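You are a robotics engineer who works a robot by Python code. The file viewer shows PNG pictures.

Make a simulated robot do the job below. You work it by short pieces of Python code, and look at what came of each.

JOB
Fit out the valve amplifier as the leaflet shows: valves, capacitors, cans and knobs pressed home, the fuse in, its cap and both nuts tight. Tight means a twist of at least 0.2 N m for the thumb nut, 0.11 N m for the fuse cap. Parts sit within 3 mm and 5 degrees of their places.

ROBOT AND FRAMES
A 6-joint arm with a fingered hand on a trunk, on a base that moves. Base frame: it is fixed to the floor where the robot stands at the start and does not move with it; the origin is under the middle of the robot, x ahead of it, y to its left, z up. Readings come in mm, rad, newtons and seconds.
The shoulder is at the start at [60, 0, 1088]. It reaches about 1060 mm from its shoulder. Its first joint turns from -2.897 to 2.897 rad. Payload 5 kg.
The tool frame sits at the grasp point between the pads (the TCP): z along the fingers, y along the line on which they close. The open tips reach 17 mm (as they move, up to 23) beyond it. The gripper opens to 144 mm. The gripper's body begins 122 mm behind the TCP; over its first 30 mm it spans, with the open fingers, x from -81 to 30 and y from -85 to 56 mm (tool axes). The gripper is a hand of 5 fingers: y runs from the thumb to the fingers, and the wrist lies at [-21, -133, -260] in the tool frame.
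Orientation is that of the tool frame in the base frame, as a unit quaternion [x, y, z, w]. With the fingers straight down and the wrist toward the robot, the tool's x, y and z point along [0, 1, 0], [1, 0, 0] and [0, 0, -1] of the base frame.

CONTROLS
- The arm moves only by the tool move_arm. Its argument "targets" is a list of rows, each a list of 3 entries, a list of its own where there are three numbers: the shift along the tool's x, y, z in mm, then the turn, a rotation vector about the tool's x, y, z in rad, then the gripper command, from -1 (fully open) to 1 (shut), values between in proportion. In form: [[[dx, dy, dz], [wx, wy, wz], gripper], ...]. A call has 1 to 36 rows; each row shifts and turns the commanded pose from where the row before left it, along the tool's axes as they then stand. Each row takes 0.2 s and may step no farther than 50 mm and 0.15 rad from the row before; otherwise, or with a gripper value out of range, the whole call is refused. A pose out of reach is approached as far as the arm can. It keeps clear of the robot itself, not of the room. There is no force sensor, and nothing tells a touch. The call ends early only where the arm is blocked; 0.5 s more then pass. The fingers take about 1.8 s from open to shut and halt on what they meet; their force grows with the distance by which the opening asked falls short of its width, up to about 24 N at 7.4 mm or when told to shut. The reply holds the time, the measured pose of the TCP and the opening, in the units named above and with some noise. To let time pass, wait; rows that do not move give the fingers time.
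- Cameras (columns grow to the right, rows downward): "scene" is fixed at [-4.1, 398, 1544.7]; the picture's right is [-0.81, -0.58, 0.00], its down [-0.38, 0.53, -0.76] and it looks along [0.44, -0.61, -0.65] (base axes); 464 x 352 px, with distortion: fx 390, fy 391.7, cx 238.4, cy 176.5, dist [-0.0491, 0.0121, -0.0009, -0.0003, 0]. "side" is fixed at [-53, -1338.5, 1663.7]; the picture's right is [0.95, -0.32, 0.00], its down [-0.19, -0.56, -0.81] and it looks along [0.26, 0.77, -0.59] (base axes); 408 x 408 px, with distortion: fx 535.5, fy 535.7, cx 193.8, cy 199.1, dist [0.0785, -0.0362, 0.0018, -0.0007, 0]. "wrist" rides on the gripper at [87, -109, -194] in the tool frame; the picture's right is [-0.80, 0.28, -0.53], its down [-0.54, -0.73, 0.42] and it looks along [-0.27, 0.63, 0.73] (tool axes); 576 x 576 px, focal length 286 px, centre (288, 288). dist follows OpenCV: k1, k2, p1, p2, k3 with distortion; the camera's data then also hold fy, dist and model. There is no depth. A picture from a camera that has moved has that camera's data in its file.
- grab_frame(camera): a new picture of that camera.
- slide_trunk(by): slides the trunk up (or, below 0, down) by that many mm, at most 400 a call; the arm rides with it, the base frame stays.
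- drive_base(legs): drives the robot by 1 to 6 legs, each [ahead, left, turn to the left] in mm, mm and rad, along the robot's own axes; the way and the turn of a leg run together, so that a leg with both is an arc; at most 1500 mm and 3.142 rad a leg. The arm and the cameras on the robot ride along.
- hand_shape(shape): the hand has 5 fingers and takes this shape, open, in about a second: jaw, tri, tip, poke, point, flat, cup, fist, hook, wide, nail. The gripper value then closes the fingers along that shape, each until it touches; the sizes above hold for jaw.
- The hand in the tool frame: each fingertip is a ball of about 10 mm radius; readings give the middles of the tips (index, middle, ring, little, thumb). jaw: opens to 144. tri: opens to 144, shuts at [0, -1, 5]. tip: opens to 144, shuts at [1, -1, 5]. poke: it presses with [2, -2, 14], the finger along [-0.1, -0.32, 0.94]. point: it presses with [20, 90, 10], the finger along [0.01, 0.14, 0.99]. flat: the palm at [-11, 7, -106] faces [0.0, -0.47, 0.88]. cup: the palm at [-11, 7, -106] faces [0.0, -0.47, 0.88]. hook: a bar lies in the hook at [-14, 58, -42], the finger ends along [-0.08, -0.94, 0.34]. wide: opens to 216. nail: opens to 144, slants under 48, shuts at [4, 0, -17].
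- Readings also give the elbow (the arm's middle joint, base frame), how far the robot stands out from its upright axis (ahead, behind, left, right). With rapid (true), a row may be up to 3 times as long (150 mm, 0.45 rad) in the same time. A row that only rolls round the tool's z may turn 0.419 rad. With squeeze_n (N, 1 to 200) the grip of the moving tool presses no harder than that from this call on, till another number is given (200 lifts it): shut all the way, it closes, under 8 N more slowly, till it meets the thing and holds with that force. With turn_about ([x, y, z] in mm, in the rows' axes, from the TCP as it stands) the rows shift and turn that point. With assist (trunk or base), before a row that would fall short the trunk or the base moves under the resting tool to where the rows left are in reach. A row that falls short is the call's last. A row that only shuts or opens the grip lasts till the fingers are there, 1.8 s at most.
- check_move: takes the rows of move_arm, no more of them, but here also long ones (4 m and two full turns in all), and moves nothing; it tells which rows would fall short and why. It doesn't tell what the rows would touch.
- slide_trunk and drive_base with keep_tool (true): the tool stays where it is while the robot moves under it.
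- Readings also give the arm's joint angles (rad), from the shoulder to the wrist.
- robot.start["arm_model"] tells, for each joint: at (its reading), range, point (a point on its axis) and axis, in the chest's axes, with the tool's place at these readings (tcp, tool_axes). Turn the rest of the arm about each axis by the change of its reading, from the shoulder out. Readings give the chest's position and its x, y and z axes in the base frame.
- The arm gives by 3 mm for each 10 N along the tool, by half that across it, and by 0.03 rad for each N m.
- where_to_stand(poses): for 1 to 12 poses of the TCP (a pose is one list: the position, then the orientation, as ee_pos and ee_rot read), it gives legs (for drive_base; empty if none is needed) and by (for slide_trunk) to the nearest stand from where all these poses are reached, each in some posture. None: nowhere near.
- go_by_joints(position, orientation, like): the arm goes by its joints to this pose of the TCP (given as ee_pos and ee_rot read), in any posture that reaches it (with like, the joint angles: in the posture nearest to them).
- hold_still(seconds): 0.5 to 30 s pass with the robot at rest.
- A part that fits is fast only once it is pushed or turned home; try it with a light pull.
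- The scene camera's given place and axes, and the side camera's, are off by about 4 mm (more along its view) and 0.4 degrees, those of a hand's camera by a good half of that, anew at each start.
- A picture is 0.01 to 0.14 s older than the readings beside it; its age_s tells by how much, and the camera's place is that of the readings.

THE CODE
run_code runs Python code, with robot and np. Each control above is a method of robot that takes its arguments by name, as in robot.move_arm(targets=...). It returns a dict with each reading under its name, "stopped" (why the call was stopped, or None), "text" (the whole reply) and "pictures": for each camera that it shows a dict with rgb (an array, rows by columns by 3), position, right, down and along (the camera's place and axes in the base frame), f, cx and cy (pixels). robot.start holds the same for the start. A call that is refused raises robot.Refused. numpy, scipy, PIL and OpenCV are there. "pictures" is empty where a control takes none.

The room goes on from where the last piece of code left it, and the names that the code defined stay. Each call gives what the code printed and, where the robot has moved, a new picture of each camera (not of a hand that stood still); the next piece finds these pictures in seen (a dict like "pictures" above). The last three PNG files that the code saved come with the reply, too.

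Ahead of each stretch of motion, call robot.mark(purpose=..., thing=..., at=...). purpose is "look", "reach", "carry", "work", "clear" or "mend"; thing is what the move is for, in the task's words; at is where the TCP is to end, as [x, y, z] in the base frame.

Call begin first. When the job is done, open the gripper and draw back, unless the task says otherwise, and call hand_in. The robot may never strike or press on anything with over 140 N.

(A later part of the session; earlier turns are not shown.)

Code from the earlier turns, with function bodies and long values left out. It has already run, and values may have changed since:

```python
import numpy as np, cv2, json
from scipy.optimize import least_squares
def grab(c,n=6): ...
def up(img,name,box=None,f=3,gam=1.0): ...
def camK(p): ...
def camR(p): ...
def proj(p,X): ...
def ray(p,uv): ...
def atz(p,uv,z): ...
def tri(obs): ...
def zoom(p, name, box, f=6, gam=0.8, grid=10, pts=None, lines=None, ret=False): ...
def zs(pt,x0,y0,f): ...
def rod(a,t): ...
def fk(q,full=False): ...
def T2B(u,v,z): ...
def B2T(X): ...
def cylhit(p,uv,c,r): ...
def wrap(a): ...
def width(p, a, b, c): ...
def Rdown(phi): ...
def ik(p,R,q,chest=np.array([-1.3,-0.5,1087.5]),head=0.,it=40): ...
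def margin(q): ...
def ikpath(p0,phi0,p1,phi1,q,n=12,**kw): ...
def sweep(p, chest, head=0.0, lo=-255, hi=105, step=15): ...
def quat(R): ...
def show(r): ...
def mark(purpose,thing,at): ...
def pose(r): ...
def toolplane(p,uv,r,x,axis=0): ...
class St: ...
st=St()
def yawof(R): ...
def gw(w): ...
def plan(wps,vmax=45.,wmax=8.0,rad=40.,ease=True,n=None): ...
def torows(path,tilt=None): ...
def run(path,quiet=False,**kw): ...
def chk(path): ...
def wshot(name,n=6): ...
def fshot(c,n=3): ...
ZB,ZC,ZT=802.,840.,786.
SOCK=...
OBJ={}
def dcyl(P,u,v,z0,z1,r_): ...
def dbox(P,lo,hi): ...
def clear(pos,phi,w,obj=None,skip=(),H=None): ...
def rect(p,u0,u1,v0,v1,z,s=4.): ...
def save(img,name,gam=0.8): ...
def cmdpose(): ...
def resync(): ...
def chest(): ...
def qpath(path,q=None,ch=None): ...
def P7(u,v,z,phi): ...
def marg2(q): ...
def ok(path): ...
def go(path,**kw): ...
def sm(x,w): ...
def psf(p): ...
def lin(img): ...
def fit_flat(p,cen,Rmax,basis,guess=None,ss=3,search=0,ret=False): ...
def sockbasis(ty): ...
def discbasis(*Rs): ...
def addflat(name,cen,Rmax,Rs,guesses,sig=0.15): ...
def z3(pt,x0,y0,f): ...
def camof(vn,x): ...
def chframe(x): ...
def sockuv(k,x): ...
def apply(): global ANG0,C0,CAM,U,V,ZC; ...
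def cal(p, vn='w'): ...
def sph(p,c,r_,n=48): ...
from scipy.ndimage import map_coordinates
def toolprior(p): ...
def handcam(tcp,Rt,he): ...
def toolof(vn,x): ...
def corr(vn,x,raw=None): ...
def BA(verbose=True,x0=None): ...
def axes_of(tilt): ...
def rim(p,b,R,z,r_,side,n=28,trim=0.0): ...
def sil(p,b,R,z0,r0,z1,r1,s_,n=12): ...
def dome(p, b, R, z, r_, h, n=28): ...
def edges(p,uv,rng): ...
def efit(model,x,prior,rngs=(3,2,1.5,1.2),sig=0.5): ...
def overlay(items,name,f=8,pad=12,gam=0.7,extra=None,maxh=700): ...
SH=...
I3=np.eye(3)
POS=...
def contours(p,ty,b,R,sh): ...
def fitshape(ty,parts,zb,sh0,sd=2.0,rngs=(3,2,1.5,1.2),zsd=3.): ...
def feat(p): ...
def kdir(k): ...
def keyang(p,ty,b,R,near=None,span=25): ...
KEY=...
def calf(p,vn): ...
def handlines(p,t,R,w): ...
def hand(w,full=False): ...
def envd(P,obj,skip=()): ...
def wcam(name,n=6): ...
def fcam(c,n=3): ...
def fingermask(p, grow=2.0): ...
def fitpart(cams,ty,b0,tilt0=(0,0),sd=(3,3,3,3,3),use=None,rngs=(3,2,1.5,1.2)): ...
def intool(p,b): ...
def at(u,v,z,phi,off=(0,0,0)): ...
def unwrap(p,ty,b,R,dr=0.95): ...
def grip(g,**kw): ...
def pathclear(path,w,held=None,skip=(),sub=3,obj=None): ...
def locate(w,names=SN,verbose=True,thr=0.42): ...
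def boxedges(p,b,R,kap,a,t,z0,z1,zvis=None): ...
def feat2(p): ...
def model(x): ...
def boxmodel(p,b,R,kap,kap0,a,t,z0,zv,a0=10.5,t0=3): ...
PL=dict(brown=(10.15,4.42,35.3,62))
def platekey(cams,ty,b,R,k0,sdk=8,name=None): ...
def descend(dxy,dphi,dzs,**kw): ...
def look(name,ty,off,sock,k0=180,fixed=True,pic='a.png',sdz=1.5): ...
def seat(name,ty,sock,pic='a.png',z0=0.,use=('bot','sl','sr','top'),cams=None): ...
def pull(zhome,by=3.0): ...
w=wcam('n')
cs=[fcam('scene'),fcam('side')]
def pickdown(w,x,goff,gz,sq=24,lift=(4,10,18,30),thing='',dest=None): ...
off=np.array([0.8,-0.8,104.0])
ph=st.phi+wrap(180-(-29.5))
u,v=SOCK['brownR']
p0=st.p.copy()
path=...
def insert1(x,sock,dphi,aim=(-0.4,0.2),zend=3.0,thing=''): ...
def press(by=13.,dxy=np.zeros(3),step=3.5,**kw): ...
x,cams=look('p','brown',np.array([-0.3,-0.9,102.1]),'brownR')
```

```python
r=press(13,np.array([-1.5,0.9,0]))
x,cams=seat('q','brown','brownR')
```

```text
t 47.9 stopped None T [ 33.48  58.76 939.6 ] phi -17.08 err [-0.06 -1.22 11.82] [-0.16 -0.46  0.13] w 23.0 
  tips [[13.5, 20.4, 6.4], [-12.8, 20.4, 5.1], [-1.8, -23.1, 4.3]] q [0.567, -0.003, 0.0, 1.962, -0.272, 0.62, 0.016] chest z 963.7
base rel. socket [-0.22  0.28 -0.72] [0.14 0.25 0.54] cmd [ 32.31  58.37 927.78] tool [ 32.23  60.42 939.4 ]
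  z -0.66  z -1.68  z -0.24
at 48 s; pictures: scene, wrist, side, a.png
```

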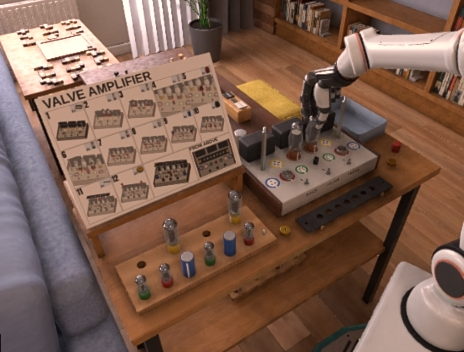

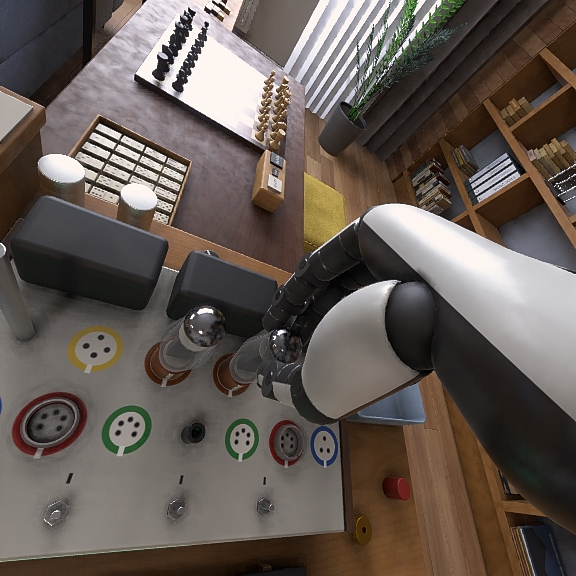

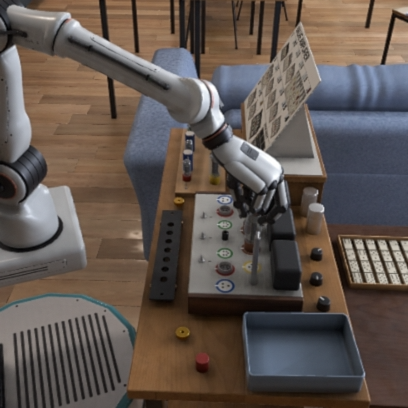

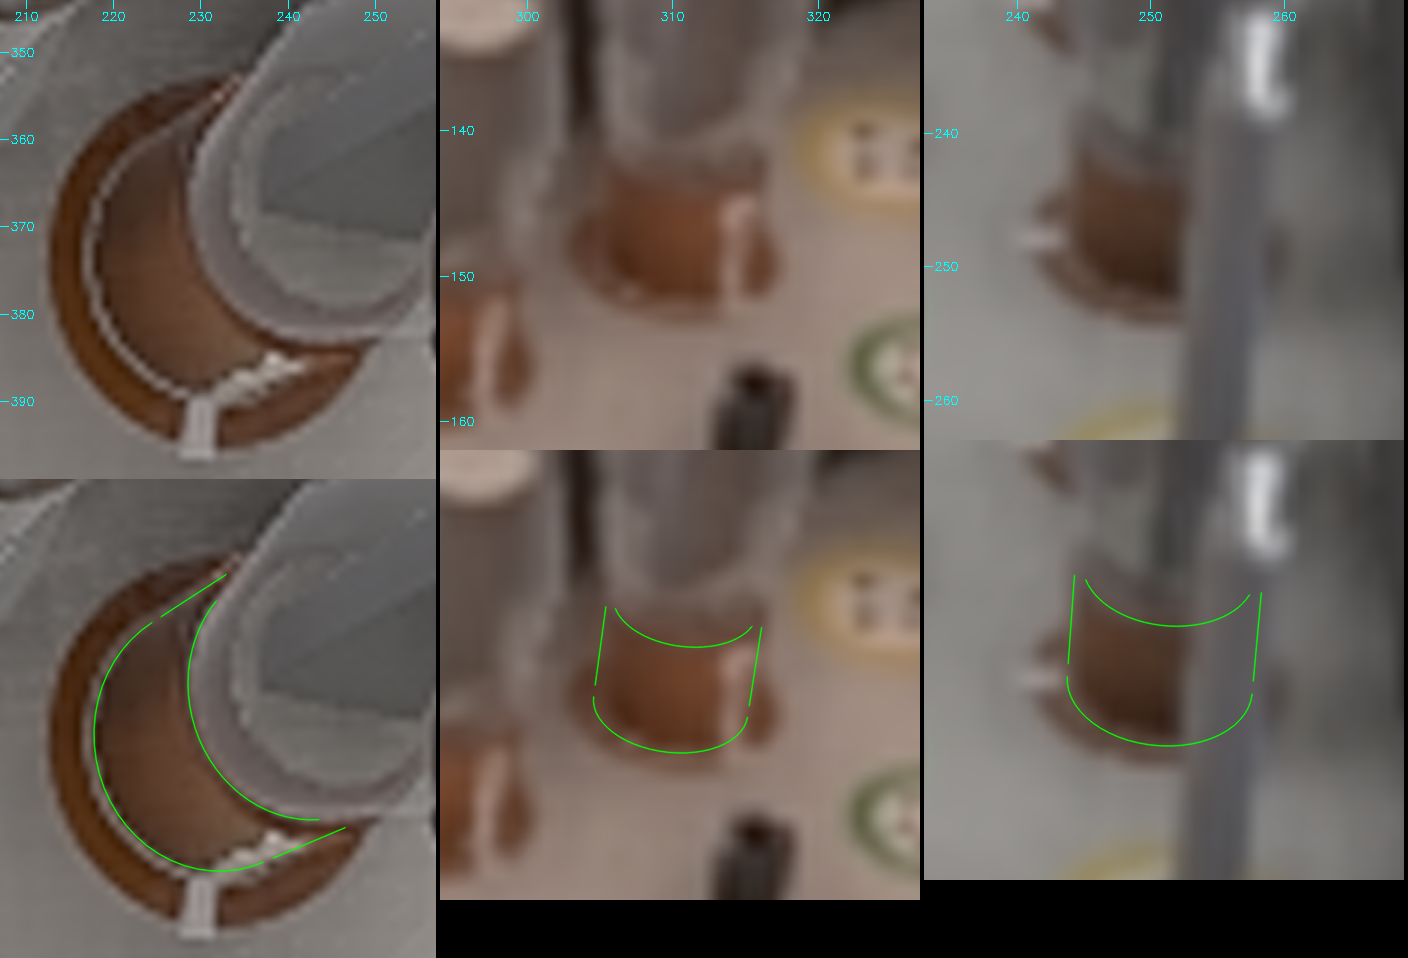

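```python
def release(thing,wopen,by=3.0):
    r=pull(st.zhome,by); lag=r['ee_pos'][2]-st.p[2]
    assert lag<-1.2,'the pull may have freed it'
    mark('clear',thing,st.p+[0,0,60])
    p=st.p-[0,0,by-1]
    r=run([np.r_[p,st.phi,gw(wopen)]]*2,quiet=True); print('open',r['grip_width']); return r
release('brown valve',38)
OBJ['brownR']=['brown',*SOCK['brownR'],ZC]
for s_k in('yellowL','yellowR'): print(s_k,[(p,clear(T2B(*SOCK[s_k],ZC+87),p,39)) for p in range(-40,50,5)])
u,v,z=POS['yellow2']; ph=-50
mark('reach','yellow valve',T2B(u,v,z+87))
path=plan([(st.p+[0,0,70],st.phi,gw(42),30),(T2B(-150,-15,1012),-35,gw(44),60),(at(u,v,975,ph),ph,gw(44),40),(at(u,v,920,ph,(0.5,-0.5,0)),ph,gw(44))])
print(pathclear(path,42),len(path))
assert pathclear(path,42)[0][0]>0
r=go(path)
def prepick(name,k,pic='a.png'):
    ty=k[:-1]; w=wcam(name); fingermask(w)
    x,s_,it=fitpart([w],ty,T2B(*POS[k]),sd=(3,3,0.3,0.1,0.1)); print(B2T(x[:3]),s_[:2],'in tool',intool(w,x[:3]))
    print('stripe',keyang(w,ty,x[:3],I3,KEY[k])[:3],'plate',platekey([w],ty,x[:3],I3,KEY[k]) if ty in PL else '')
    overlay(it,pic,pad=30); return w,x
w,x=prepick('r','yellow2')
```

```text
pull: lag -5.3 w 22.0
open 29.9
yellowL [(-40, (7.0, 'brownL')), (-35, (9.1, 'brownL')), (-30, (10.5, 'trafo')), (-25, (10.4, 'trafo')), (-20, (10.4, 'trafo')), (-15, (10.5, 'trafo')), (-10, (10.7, 'trafo')), (-5, (11.1, 'trafo')), (0, (11.0, 'trafo')), (5, (10.6, 'trafo')), (10, (10.4, 'trafo')), (15, (10.2, 'trafo')), (20, (10.2, 'trafo')), (25, (10.2, 'trafo')), (30, (10.2, 'trafo')), (35, (10.4, 'trafo')), (40, (10.7, 'trafo')), (45, (7.9, 'post-1'))]
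yellowR [(-40, (-11.2, 'post1')), (-35, (-8.5, 'post1')), (-30, (-6.2, 'post1')), (-25, (-4.2, 'post1')), (-20, (-3.5, 'post1')), (-15, (-5.1, 'post1')), (-10, (-6.3, 'post1')), (-5, (-7.0, 'post1')), (0, (-6.9, 'post1')), (5, (-6.1, 'post1')), (10, (-4.9, 'post1')), (15, (-1.8, 'post1')), (20, (2.0, 'post1')), (25, (6.2, 'post1')), (30, (10.2, 'post1')), (35, (10.4, 'brownR')), (40, (8.3, 'brownR')), (45, (5.2, 'brownR'))]
((6.0, 'brownR', 0), (1000000000.0,)) 12
t 53.2 stopped None T [-293.88  -28.4   918.5 ] phi -49.88 err [-0.32 -0.43 -1.5 ] [0.09 0.13 0.12] w 44.0 
  tips [[13.0, 32.2, 6.6], [-11.7, 31.6, 5.9], [-0.3, -33.1, 3.9]] q [-0.332, 0.145, 0.0, 1.836, -1.115, 1.48, 1.396] chest z 962.8
[-297.46  -28.22  802.68] [0.26 0.43] in tool [  1.75  -2.54 116.09]
stripe (np.float64(103.415455929078), np.float32(35.12156), np.float64(9.0)) plate
at 53 s; pictures: scene, wrist, side, a.png
```

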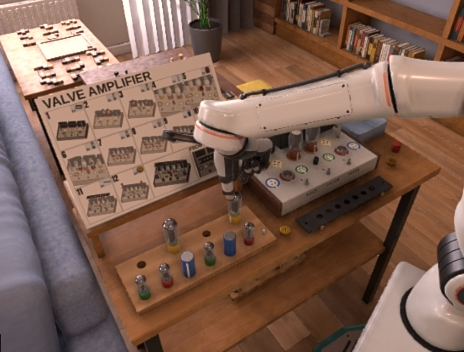

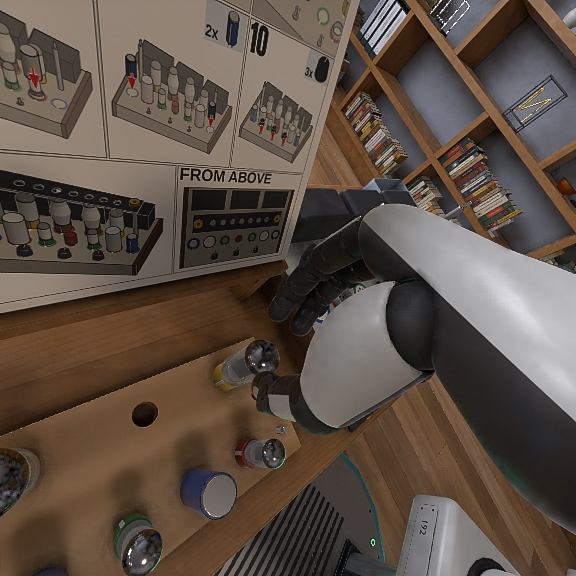

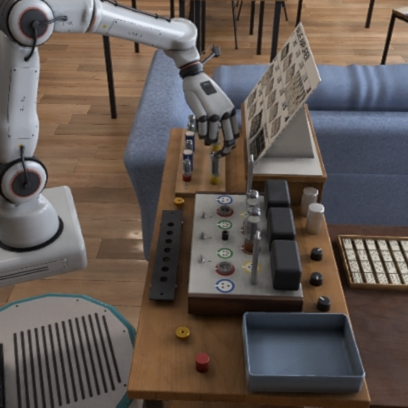

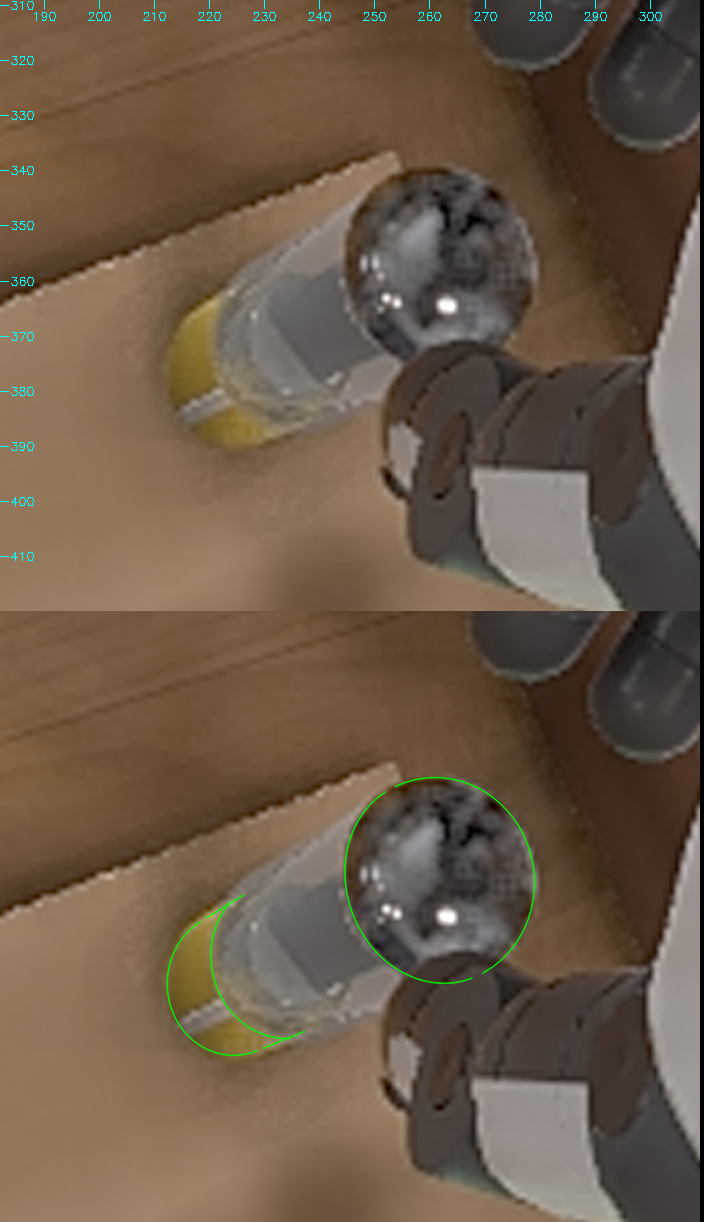

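```python
def efit(model,x,prior,rngs=(3,2,1.5,1.2),sig=0.5):
    x=np.array(x,float)
    for rg in rngs:
        E=[]
        for it in model(x):
            p,P=it[:2]; uv=proj(p,P); e,nm,w=edges(p,uv,rg)
            H,Wd=p['rgb'].shape[:2]; w=w*(uv[:,0]>2)*(uv[:,1]>2)*(uv[:,0]<Wd-3)*(uv[:,1]<H-3)
            if 'mask' in p: w=w*(map_coordinates(p['mask'],[uv[:,1],uv[:,0]],order=0,mode='nearest')==0)
            w=w*min(1,np.linalg.norm(np.diff(uv,axis=0),axis=1).mean()/1.5)**0.5
            if len(it)>2: w=w*it[2]
            E.append((e,nm,w))
        def res(x):
            d=np.concatenate([((proj(it[0],it[1])-e)*nm).sum(1)/sig for it,(e,nm,w) in zip(model(x),E)]); ww=np.concatenate([w for e,nm,w in E])
            rho=np.log1p(d*d) if rg<2.5 else 2*(np.sqrt(1+d*d)-1)
            return np.r_[np.sign(d)*np.sqrt(rho)*ww,prior(x)]
        o=least_squares(res,x,max_nfev=12); x=o.x
    return x,np.sqrt(np.diag(np.linalg.pinv(o.jac.T@o.jac))),E
def refit(ty,pairs,fixed=('w0','c','S'),sd=0.7):
    keys=list(SH[ty]); free=[i for i,(n,v) in enumerate(pairs) if v not in fixed]
    x0=np.r_[[SH[ty][k] for k in keys],np.zeros(2*len(pairs))]
    sds=np.r_[np.full(len(keys),sd),np.ravel([[1.2,1.2] if i in free else [.2,.2] for i in range(len(pairs))])]
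    def model(x):
        sh=dict(zip(keys,x)); out=[]
        for i,(n,v) in enumerate(pairs):
            b=T2B(*POS[n])+np.r_[x[len(keys)+2*i:len(keys)+2*i+2],0]; out+=[(CAM[v],P) for P in contours(CAM[v],ty,b,I3,sh).values()]
        return out
    x,s_,E=efit(model,x0,lambda x:(x-x0)/sds,(2,1.5,1.2)); print(ty,dict(zip(keys,np.round(x,2).tolist())),x[len(keys):])
    return dict(zip(keys,x)),model(x)
SH['yellow'],it=refit('yellow',[('yellow1','w0'),('yellow1','c'),('yellow1','S'),('yellow2','w0'),('yellow2','S'),('yellow1','d'),('yellow1','n'),('yellow2','r')])
SH['brown'],it=refit('brown',[('brown2','w0'),('brown2','c'),('brown2','S'),('brown1','c'),('brown1','S'),('brown1','d'),('brown2','d'),('brown1','n')])
SH['green'],it=refit('green',[('green2','w0'),('red2','w0'),('red2','S'),('green2','S'),('red2','c'),('green2','d'),('red2','d'),('green2','n'),('red1','n'),('green1','n'),('red2','r'),('green2','r')]); SH['red']=SH['green']
SH['blue'],it=refit('blue',[('blue2','w0'),('blue1','w0'),('blue2','S'),('blue1','S'),('blue2','c'),('blue2','d'),('blue1','n'),('blue2','r')])
x,s_,it=fitpart([w],'yellow',T2B(*POS['yellow2']),sd=(3,3,0.3,0.1,0.1)); print(B2T(x[:3]),intool(w,x[:3]),keyang(w,'yellow',x[:3],I3,100)[:3])
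print('green2',keyang(w,'green',fitpart([w],'green',T2B(*POS['green2']),sd=(3,3,0.3,0.1,0.1))[0][:3],I3,21)[:3],'red2',keyang(w,'red',fitpart([w],'red',T2B(*POS['red2']),sd=(3,3,0.3,0.1,0.1))[0][:3],I3,59)[:3])
zoom(w,'b.png',(0,0,340,290),4.3,gam=0.6,grid=0)
```

```text
yellow {'r': 14.54, 'h': 28.0, 'rg': 16.06, 'dz': 88.0, 'dr': 16.57, 'dh': 12.23} [-0.03  0.17  0.33 -0.19  0.1  -0.12  0.01  0.02  0.06 -0.03  0.47 -1.04  0.56  0.91 -0.23 -0.7 ]
brown {'r': 16.32, 'h': 26.28, 'rg': 14.84, 'dz': 106.28, 'dr': 14.73, 'dh': 10.16} [-0.09  0.08  0.15 -0.09 -0.13  0.04  0.22 -0.05 -0.    0.14  0.23 -0.73  0.08 -0.96  0.41  0.91]
green {'r': 12.65, 'h': 20.24, 'rg': 11.33, 'dz': 57.46, 'dr': 11.67, 'dh': 8.37} [-0.09  0.15  0.01  0.22 -0.   -0.07 -0.1  -0.01 -0.04 -0.34 -0.3  -0.86 -0.48 -1.4   0.18  1.28  0.18  1.57  0.42  1.52 -0.83 -0.46 -0.49 -0.2 ]
blue {'r': 14.84, 'h': 59.22, 'rd': 13.14} [ 0.09  0.02  0.06  0.3   0.06  0.03  0.04  0.1   0.05 -0.06 -0.26 -0.74  0.1   1.48 -0.54 -0.27]
[-294.36  -28.18  796.44] [ -0.21  -0.12 122.33] (np.float64(102.9152976983753), np.float32(35.52185), np.float64(8.5))
green2 (np.float64(19.41279039216056), np.float32(46.727356), np.float64(5.0)) red2 (np.float64(59.2369960633344), np.float32(41.448742), np.float64(-2.5))
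at 53 s; pictures: b.png
```

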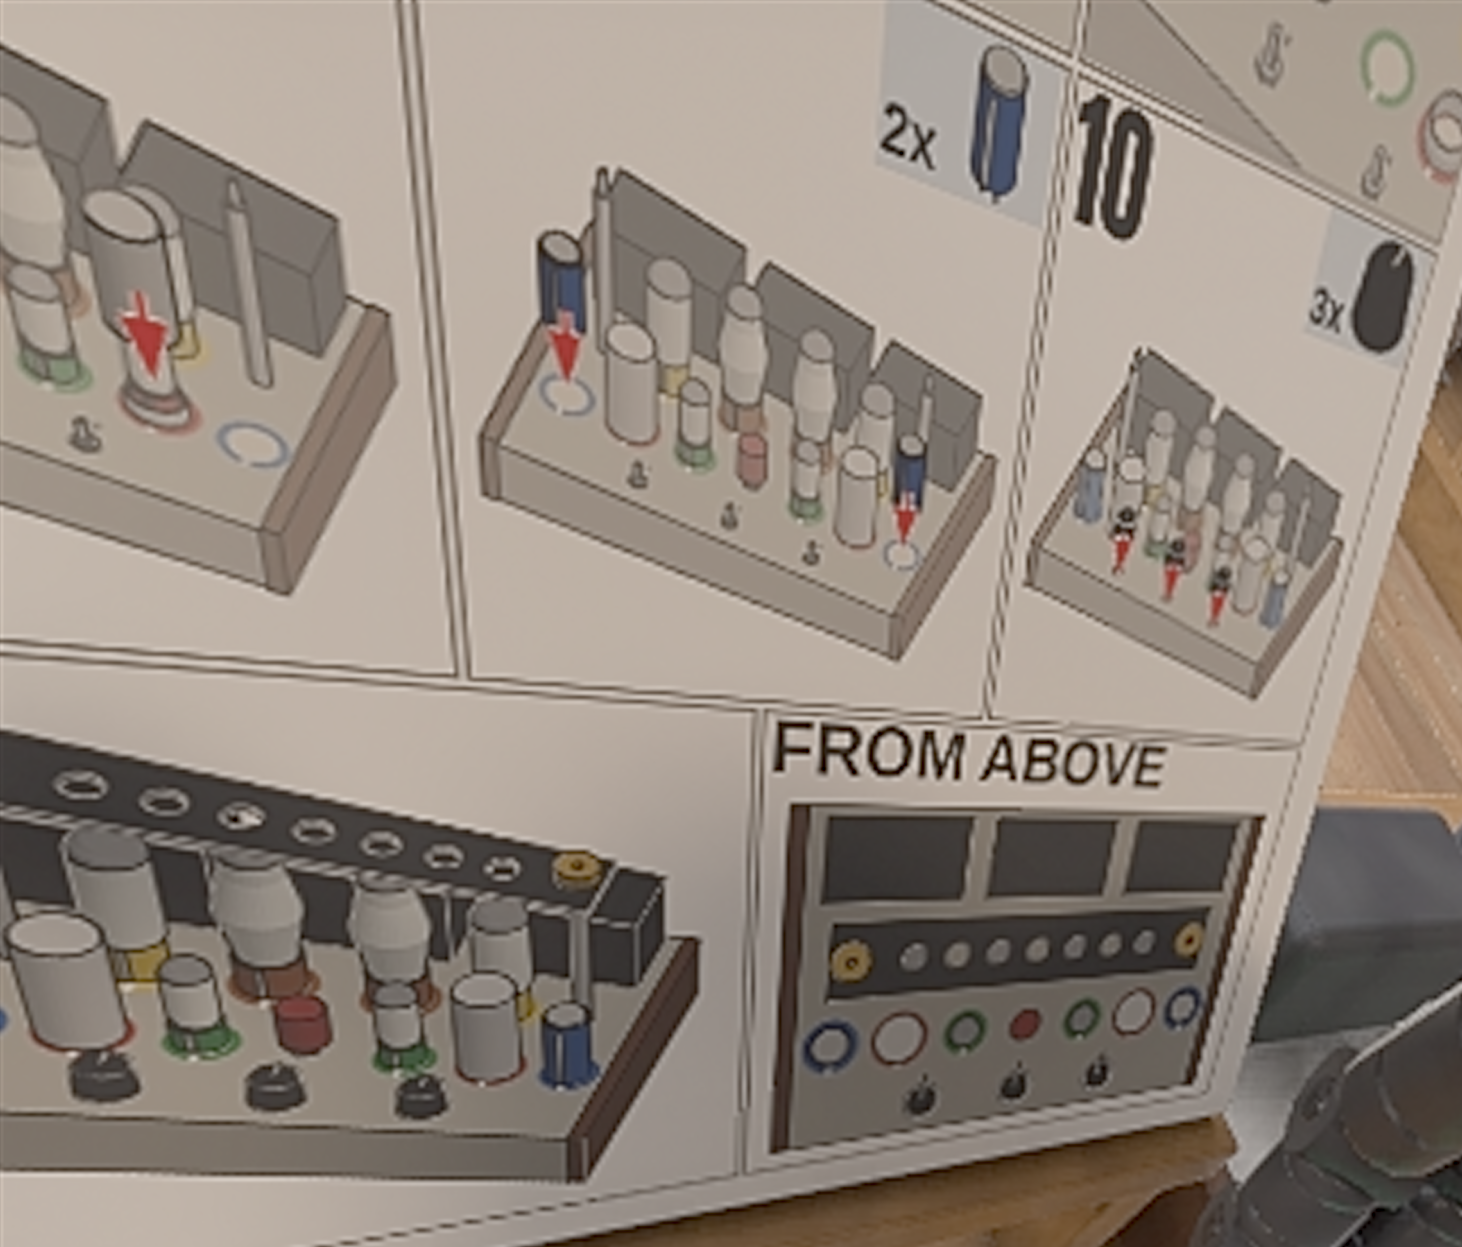

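```python
KEY.update(yellow2=103,green2=20,red2=59)
def pickdown(w,x,goff,gz,sq=24,thing='',dest=None,dphi=0):
    it_=intool(w,x[:3]); d=st.R@np.array([it_[0]-goff[0],it_[1]-goff[1],0]); d[2]=(x[2]+gz)-st.p[2]
    r=go(plan([(st.p+d*[1,1,0.3],st.phi+dphi,st.g,8),(st.p+d,st.phi+dphi,st.g)],vmax=18),quiet=True)
    r=grip(1.0,squeeze_n=sq)
    mark('carry',thing,dest)
    return r
def carry(wps,lift=(4,11)):
    p0=st.p.copy(); path=[np.r_[p0+[0,0,d],st.phi,1] for d in lift]; st.p=path[-1][:3].copy()
    try: path+=plan(wps)
    finally: st.p=p0
    return path
r=pickdown(w,x,(0.3,-0.6),88,thing='yellow valve',dest=T2B(*SOCK['yellowR'],ZC+88),dphi=6)
assert 22<r['grip_width']<34
OBJ.pop('yellow2')
off=np.array([0.3,-0.8,87.0]); ph=st.phi+wrap(180-KEY['yellow2'])
u,v=SOCK['yellowR']; p0=st.p.copy()
path=carry([(p0+[0,0,105],st.phi,1,45),(at(-150,-15,905,-20,off),-20,1,60),(at(70,-8,905,ph,off),ph,1,40),(at(u,v,ZC+60,ph,off),ph,1,22),(at(u,v,ZC+18,ph,off),ph,1)])
pc=pathclear(path,28,('yellow',off)); print(ph,pc,len(path))
assert pc[0][0]>4 and pc[1][0]>6
r=go(path)
x,cams=look('s','yellow',off,'yellowR')
```

```text
t 56.5 stopped None T [-294.05  -28.79  885.3 ] phi -44.06 err [-0.29  0.48  0.86] [ 0.11  0.02 -0.06] w 24.2 
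  tips [[13.4, 20.5, 6.3], [-12.3, 19.7, 5.1], [0.2, -26.9, 3.6]] q [-0.323, 0.138, 0.0, 1.932, -1.094, 1.309, 1.44] chest z 962.8
33.0 ((15.6, 'brownR', 16), (21.1, 'brownR', 14)) 17
t 61.0 stopped None T [ 95.85  61.96 943.8 ] phi 32.84 err [ 0.62 -1.32  0.53] [-0.07 -0.09 -0.16] w 22.8 
  tips [[13.4, 20.5, 6.3], [-12.8, 18.9, 4.6], [0.0, -24.8, 4.1]] q [0.878, 0.248, 0.0, 1.644, 0.344, 1.203, -1.71] chest z 962.5
locate {'blueL': np.float64(0.27), 'greenL': np.float64(0.3), 'greenR': np.float64(0.29), 'blueR': np.float64(0.23), 'yellowL': np.float64(0.23)} [-0.52  0.27  0.01 -0.06  0.05  0.05] res [ 0.06 -0.01 -0.03 -0.   -0.05  0.02  0.06 -0.01 -0.04  0.  ]
base rel. socket [ 0.4   1.03 19.62] tilt [-0.99  0.26] sd [0.17 0.15 0.35 0.15 0.2 ] in tool [ 0.21 -1.24 85.79]
stripe [array([-176.9,   42.8,    7. ]), array([-175.6,    8.4,   52. ])]
at 61 s; pictures: scene, wrist, side, a.png
```

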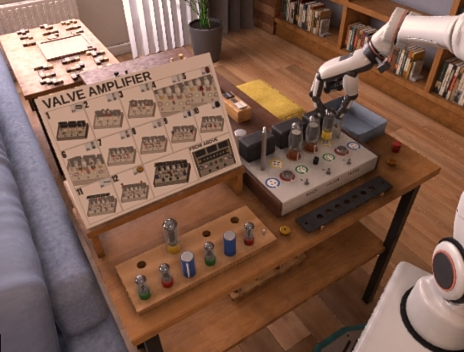

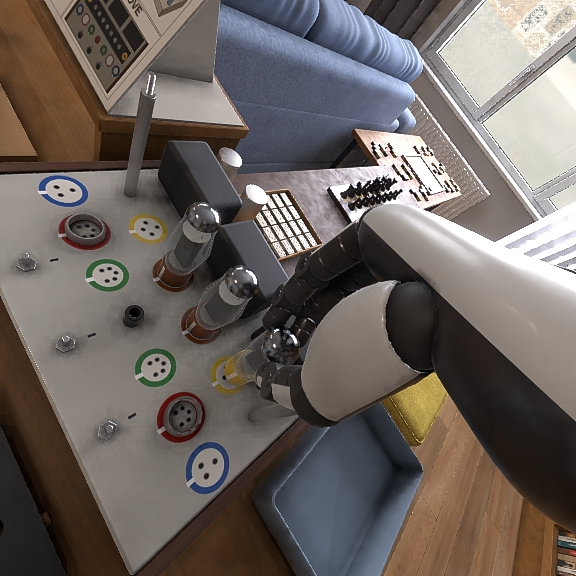

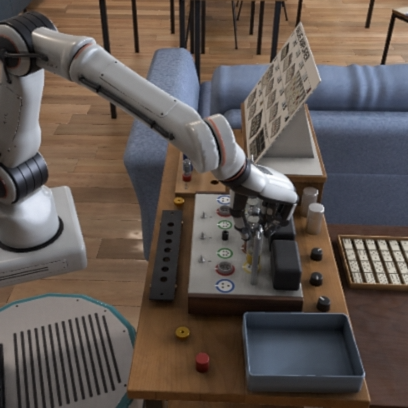

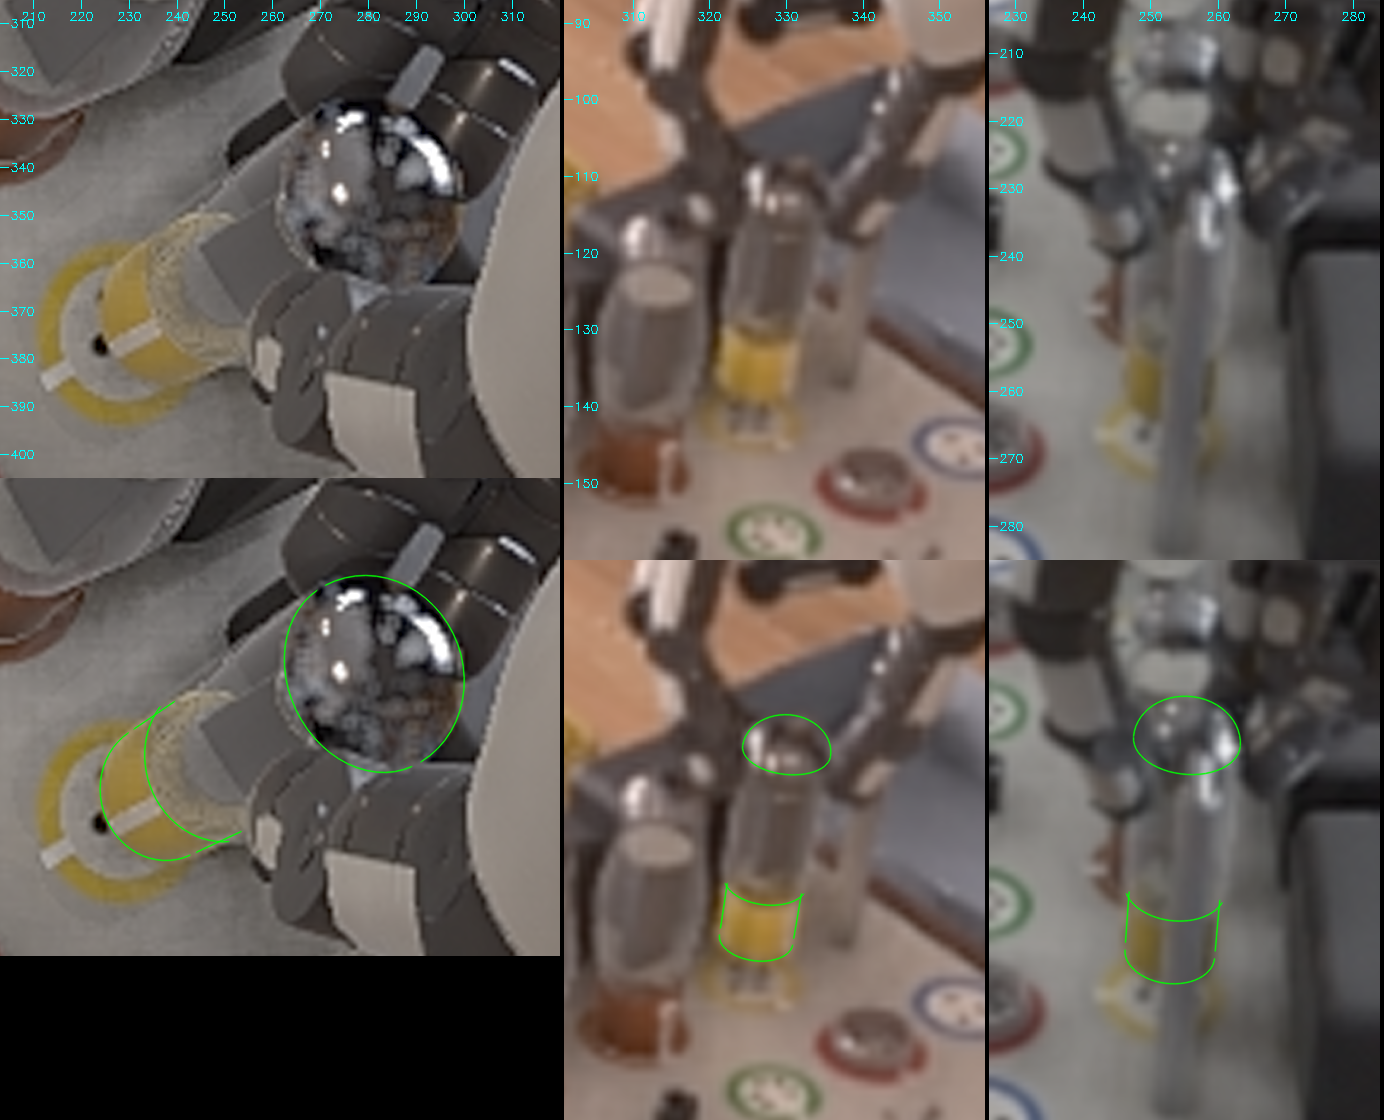

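```python
r=insert1(x,'yellowR',-2.8,aim=(0,0.1),thing='yellow valve')
x,cams=look('t','yellow',np.array([0.2,-1.2,85.8]),'yellowR')
```

```text
t 62.5 stopped None T [ 94.76  60.35 929.6 ] phi 30.40 err [ 0.24 -0.42  2.95] [-0.22 -0.26  0.2 ] w 23.3 
  tips [[13.4, 20.5, 6.3], [-12.8, 18.9, 4.6], [0.0, -24.8, 4.1]] q [0.873, 0.237, 0.0, 1.691, 0.375, 1.131, -1.672] chest z 962.6
locate {'blueL': np.float64(0.26), 'greenL': np.float64(0.31), 'greenR': np.float64(0.29), 'blueR': np.float64(0.23), 'yellowL': np.float64(0.22)} [-0.45  0.41  0.65  0.    0.06 -0.01] res [ 0.05 -0.03 -0.05 -0.02 -0.04  0.02  0.06 -0.01 -0.01  0.03]
base rel. socket [-0.96 -0.22  7.39] tilt [-0.94  0.13] sd [0.18 0.16 0.36 0.15 0.18] in tool [ 0.55 -1.23 85.  ]
stripe [array([-178.4,   39.9,    8.5]), array([-175.5,    6.4,   50.5])]
at 63 s; pictures: scene, wrist, side, a.png
```

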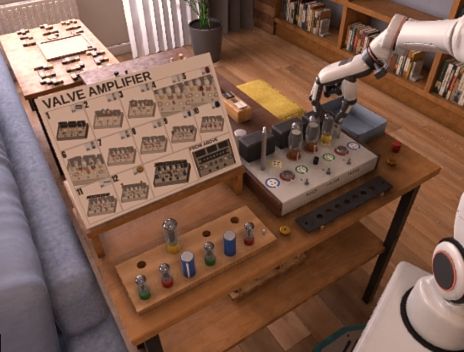

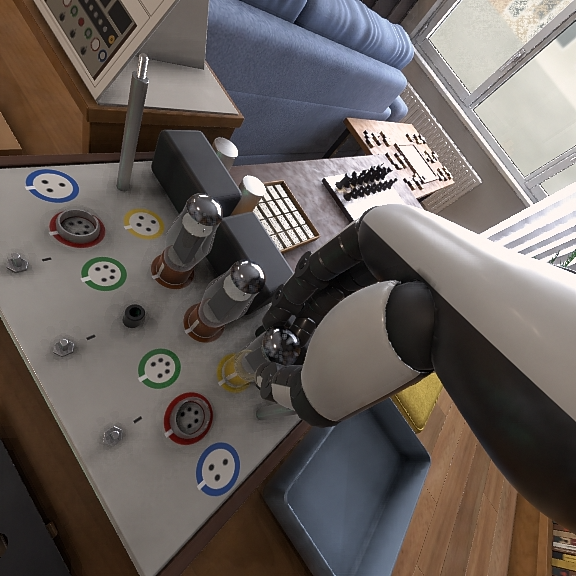

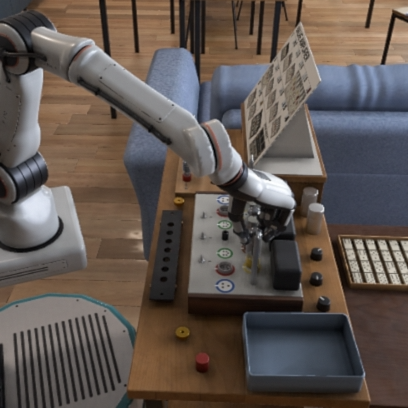

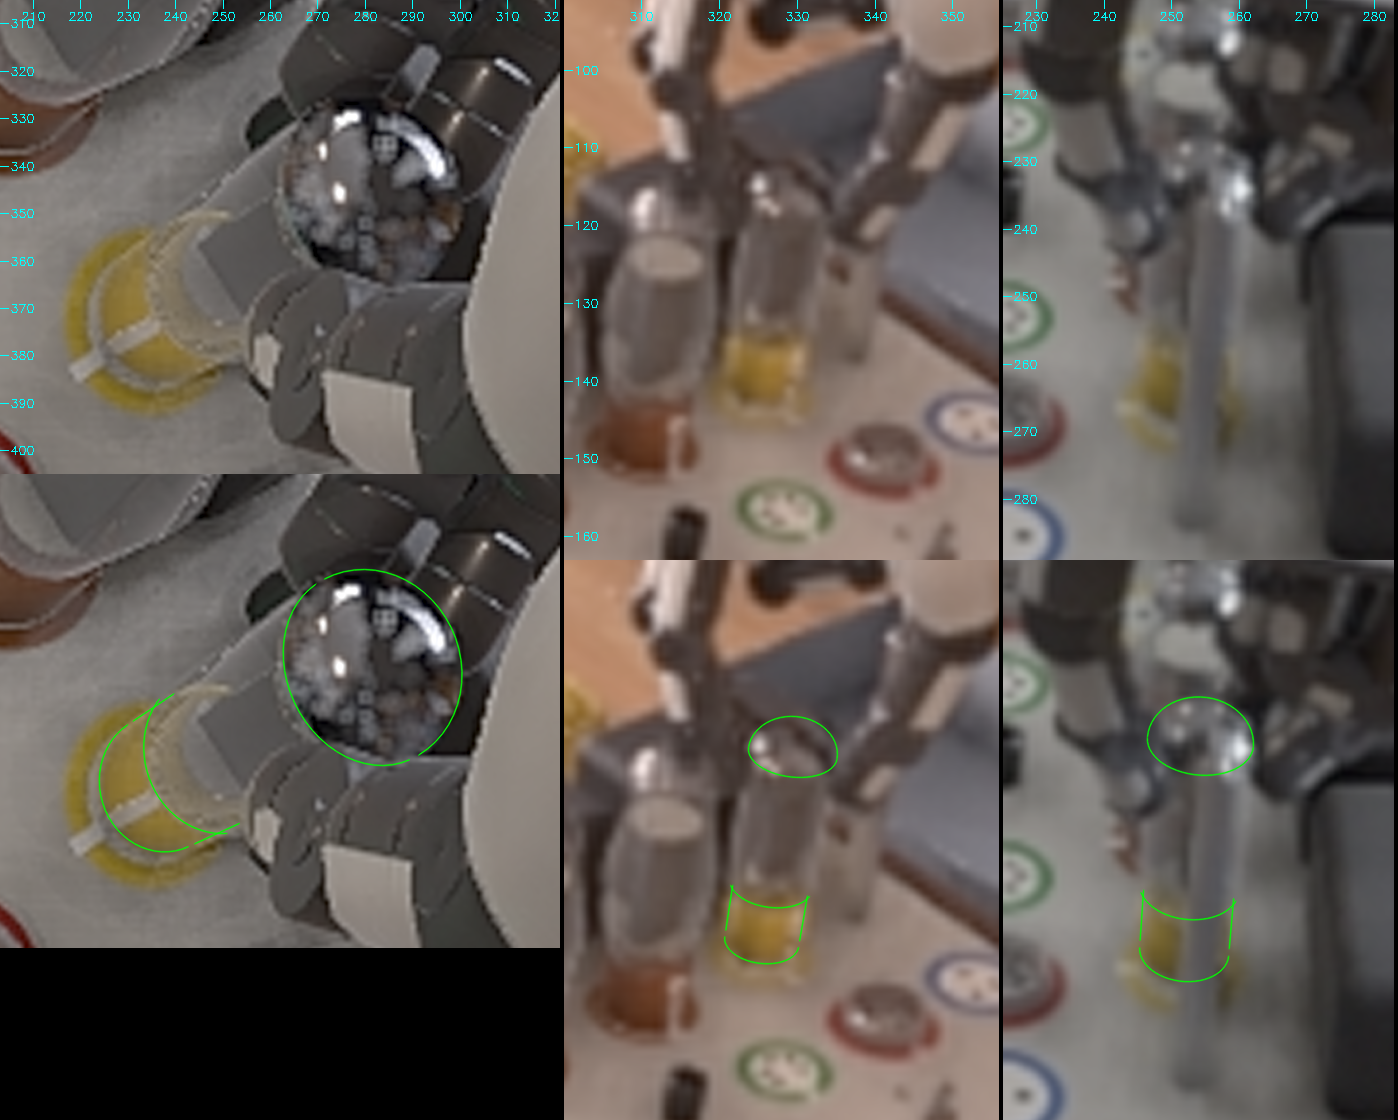

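```python
r=press(13.5,np.array([-0.6,-1.2,0]))
x,cams=seat('u','yellow','yellowR')
```

```text
t 63.8 stopped None T [ 95.58  60.46 923.3 ] phi 30.31 err [ 0.64 -0.02 13.15] [-0.12 -0.5   0.11] w 24.0 
  tips [[13.1, 19.9, 5.0], [-12.5, 18.6, 4.7], [0.5, -25.3, 2.8]] q [0.876, 0.246, 0.0, 1.7, 0.396, 1.112, -1.686] chest z 964.4
base rel. socket [-0.63 -0.72  1.2 ] [0.23 0.16 0.51] cmd [ 95.79  59.85 910.15] tool [ 95.46  61.43 923.33]
  z 1.48  z 0.35  z 0.16
at 64 s; pictures: scene, wrist, side, a.png
```

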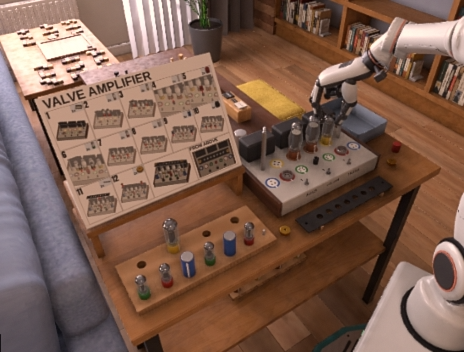

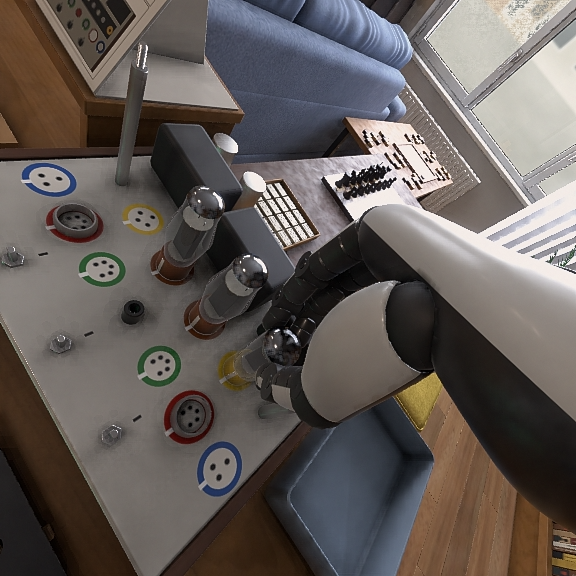

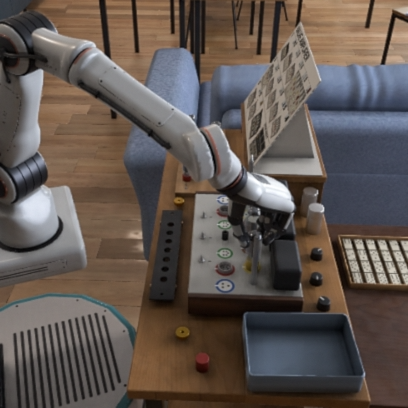

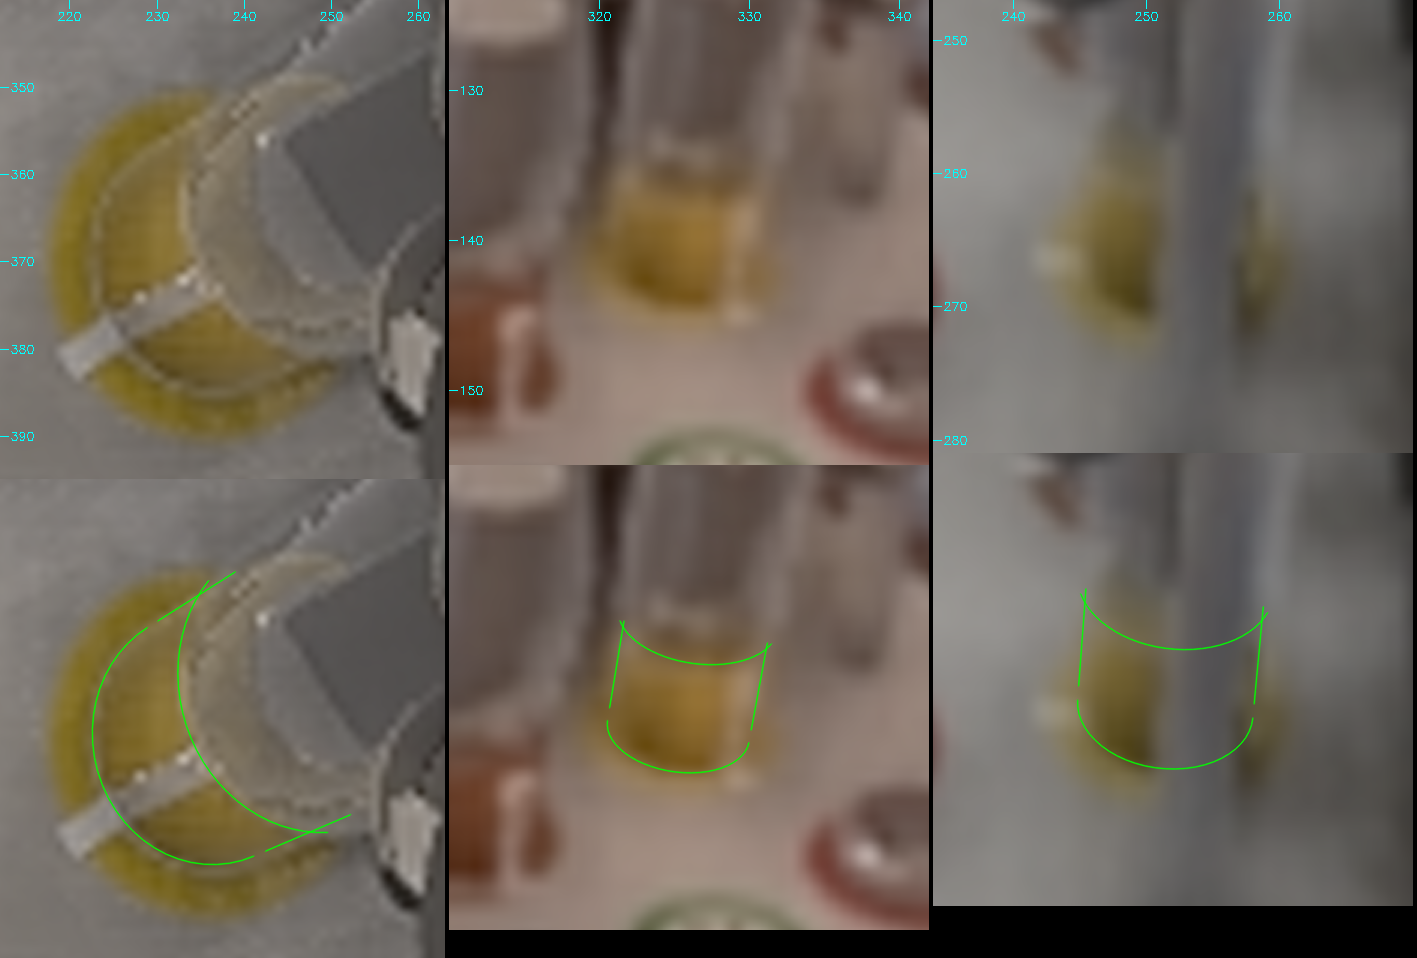

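```python
def seat(name,ty,sock,pic='a.png',z0=0.,use=('bot','sl','sr','top'),cams=None):
    if cams is None:
        w=wcam(name); locate(w,verbose=False); cams=[w,fcam('scene'),fcam('side')]
        for p in cams: fingermask(p)
    b0=T2B(*SOCK[sock],ZC+z0)
    x,s_,it=fitpart(cams,ty,b0,sd=(1,1,3,0.05,0.05),use=use,rngs=(2,1.5,1.2,1.2))
    print('base rel. socket',B2T(x[:3])-[*SOCK[sock],ZC],s_[:3],'cmd',B2T(st.p),'tool',B2T(cams[0]['tool'][0]) if 'tool' in cams[0] else '','zhome',round(getattr(st,'zhome',0),1))
    for p in cams:
        y=fitpart([p],ty,b0,sd=(.02,.02,3,0.05,0.05),use=use,rngs=(2,1.5,1.2))[0]; print('  centred z %.2f'%(y[2]-ZC),end='')
    print()
    if pic: overlay(it,pic,pad=10,maxh=480,f=10)
    return x,cams
seat(None,'yellow','yellowR',None,cams=cams)
def release(thing,wopen,by=3.0):
    r=pull(st.zhome,by); lag=r['ee_pos'][2]-st.p[2]
    assert lag<-1.2,'the pull may have freed it'
    mark('clear',thing,st.p+[0,0,60])
    st.p0=st.p.copy(); p=st.p-[0,0,by-1]
    r=run([np.r_[p,st.phi,gw(wopen)]]*2,quiet=True); print('open',r['grip_width']); return r
release('yellow valve',38)
OBJ['yellowR']=['yellow',*SOCK['yellowR'],ZC]
u,v,z=POS['yellow1']; ph=36
mark('reach','yellow valve',T2B(u,v,z+88))
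path=plan([(st.p+[0,0,85],st.phi,gw(40),30),(T2B(-150,-10,1012),33,gw(44),60),(at(u,v,975,ph),ph,gw(44),40),(at(u,v,920,ph,(0.5,-0.5,0)),ph,gw(44))])
pc=pathclear(path,40); print(pc,len(path))
assert pc[0][0]>0
r=go(path)
w,x=prepick('v','yellow1')
```

```text
base rel. socket [-0.63 -0.72  1.2 ] [0.23 0.16 0.51] cmd [ 95.79  59.85 910.15] tool [ 95.46  61.43 923.33] zhome 923.7
  centred z -0.18  centred z -0.41  centred z 0.09
pull: lag -2.4 w 23.7
open 31.7
((4.5, 'yellowR', 0), (1000000000.0,)) 17
t 70.2 stopped None T [-470.74  -26.3   920.1 ] phi 36.02 err [1.32 0.08 0.1 ] [ 0.09 -0.07  0.02] w 45.4 
  tips [[12.2, 32.4, 5.1], [-13.3, 32.1, 5.2], [-0.2, -32.6, 4.4]] q [-0.307, 0.145, 0.0, 1.833, -0.204, 0.599, -0.07] chest z 962.7
[-470.46  -27.24  796.1 ] [0.16 0.12] in tool [  0.41  -1.36 124.26]
stripe (np.float64(-139.35522190524244), np.float32(25.392456), np.float64(42.5)) plate
at 70 s; pictures: scene, wrist, side, a.png
```

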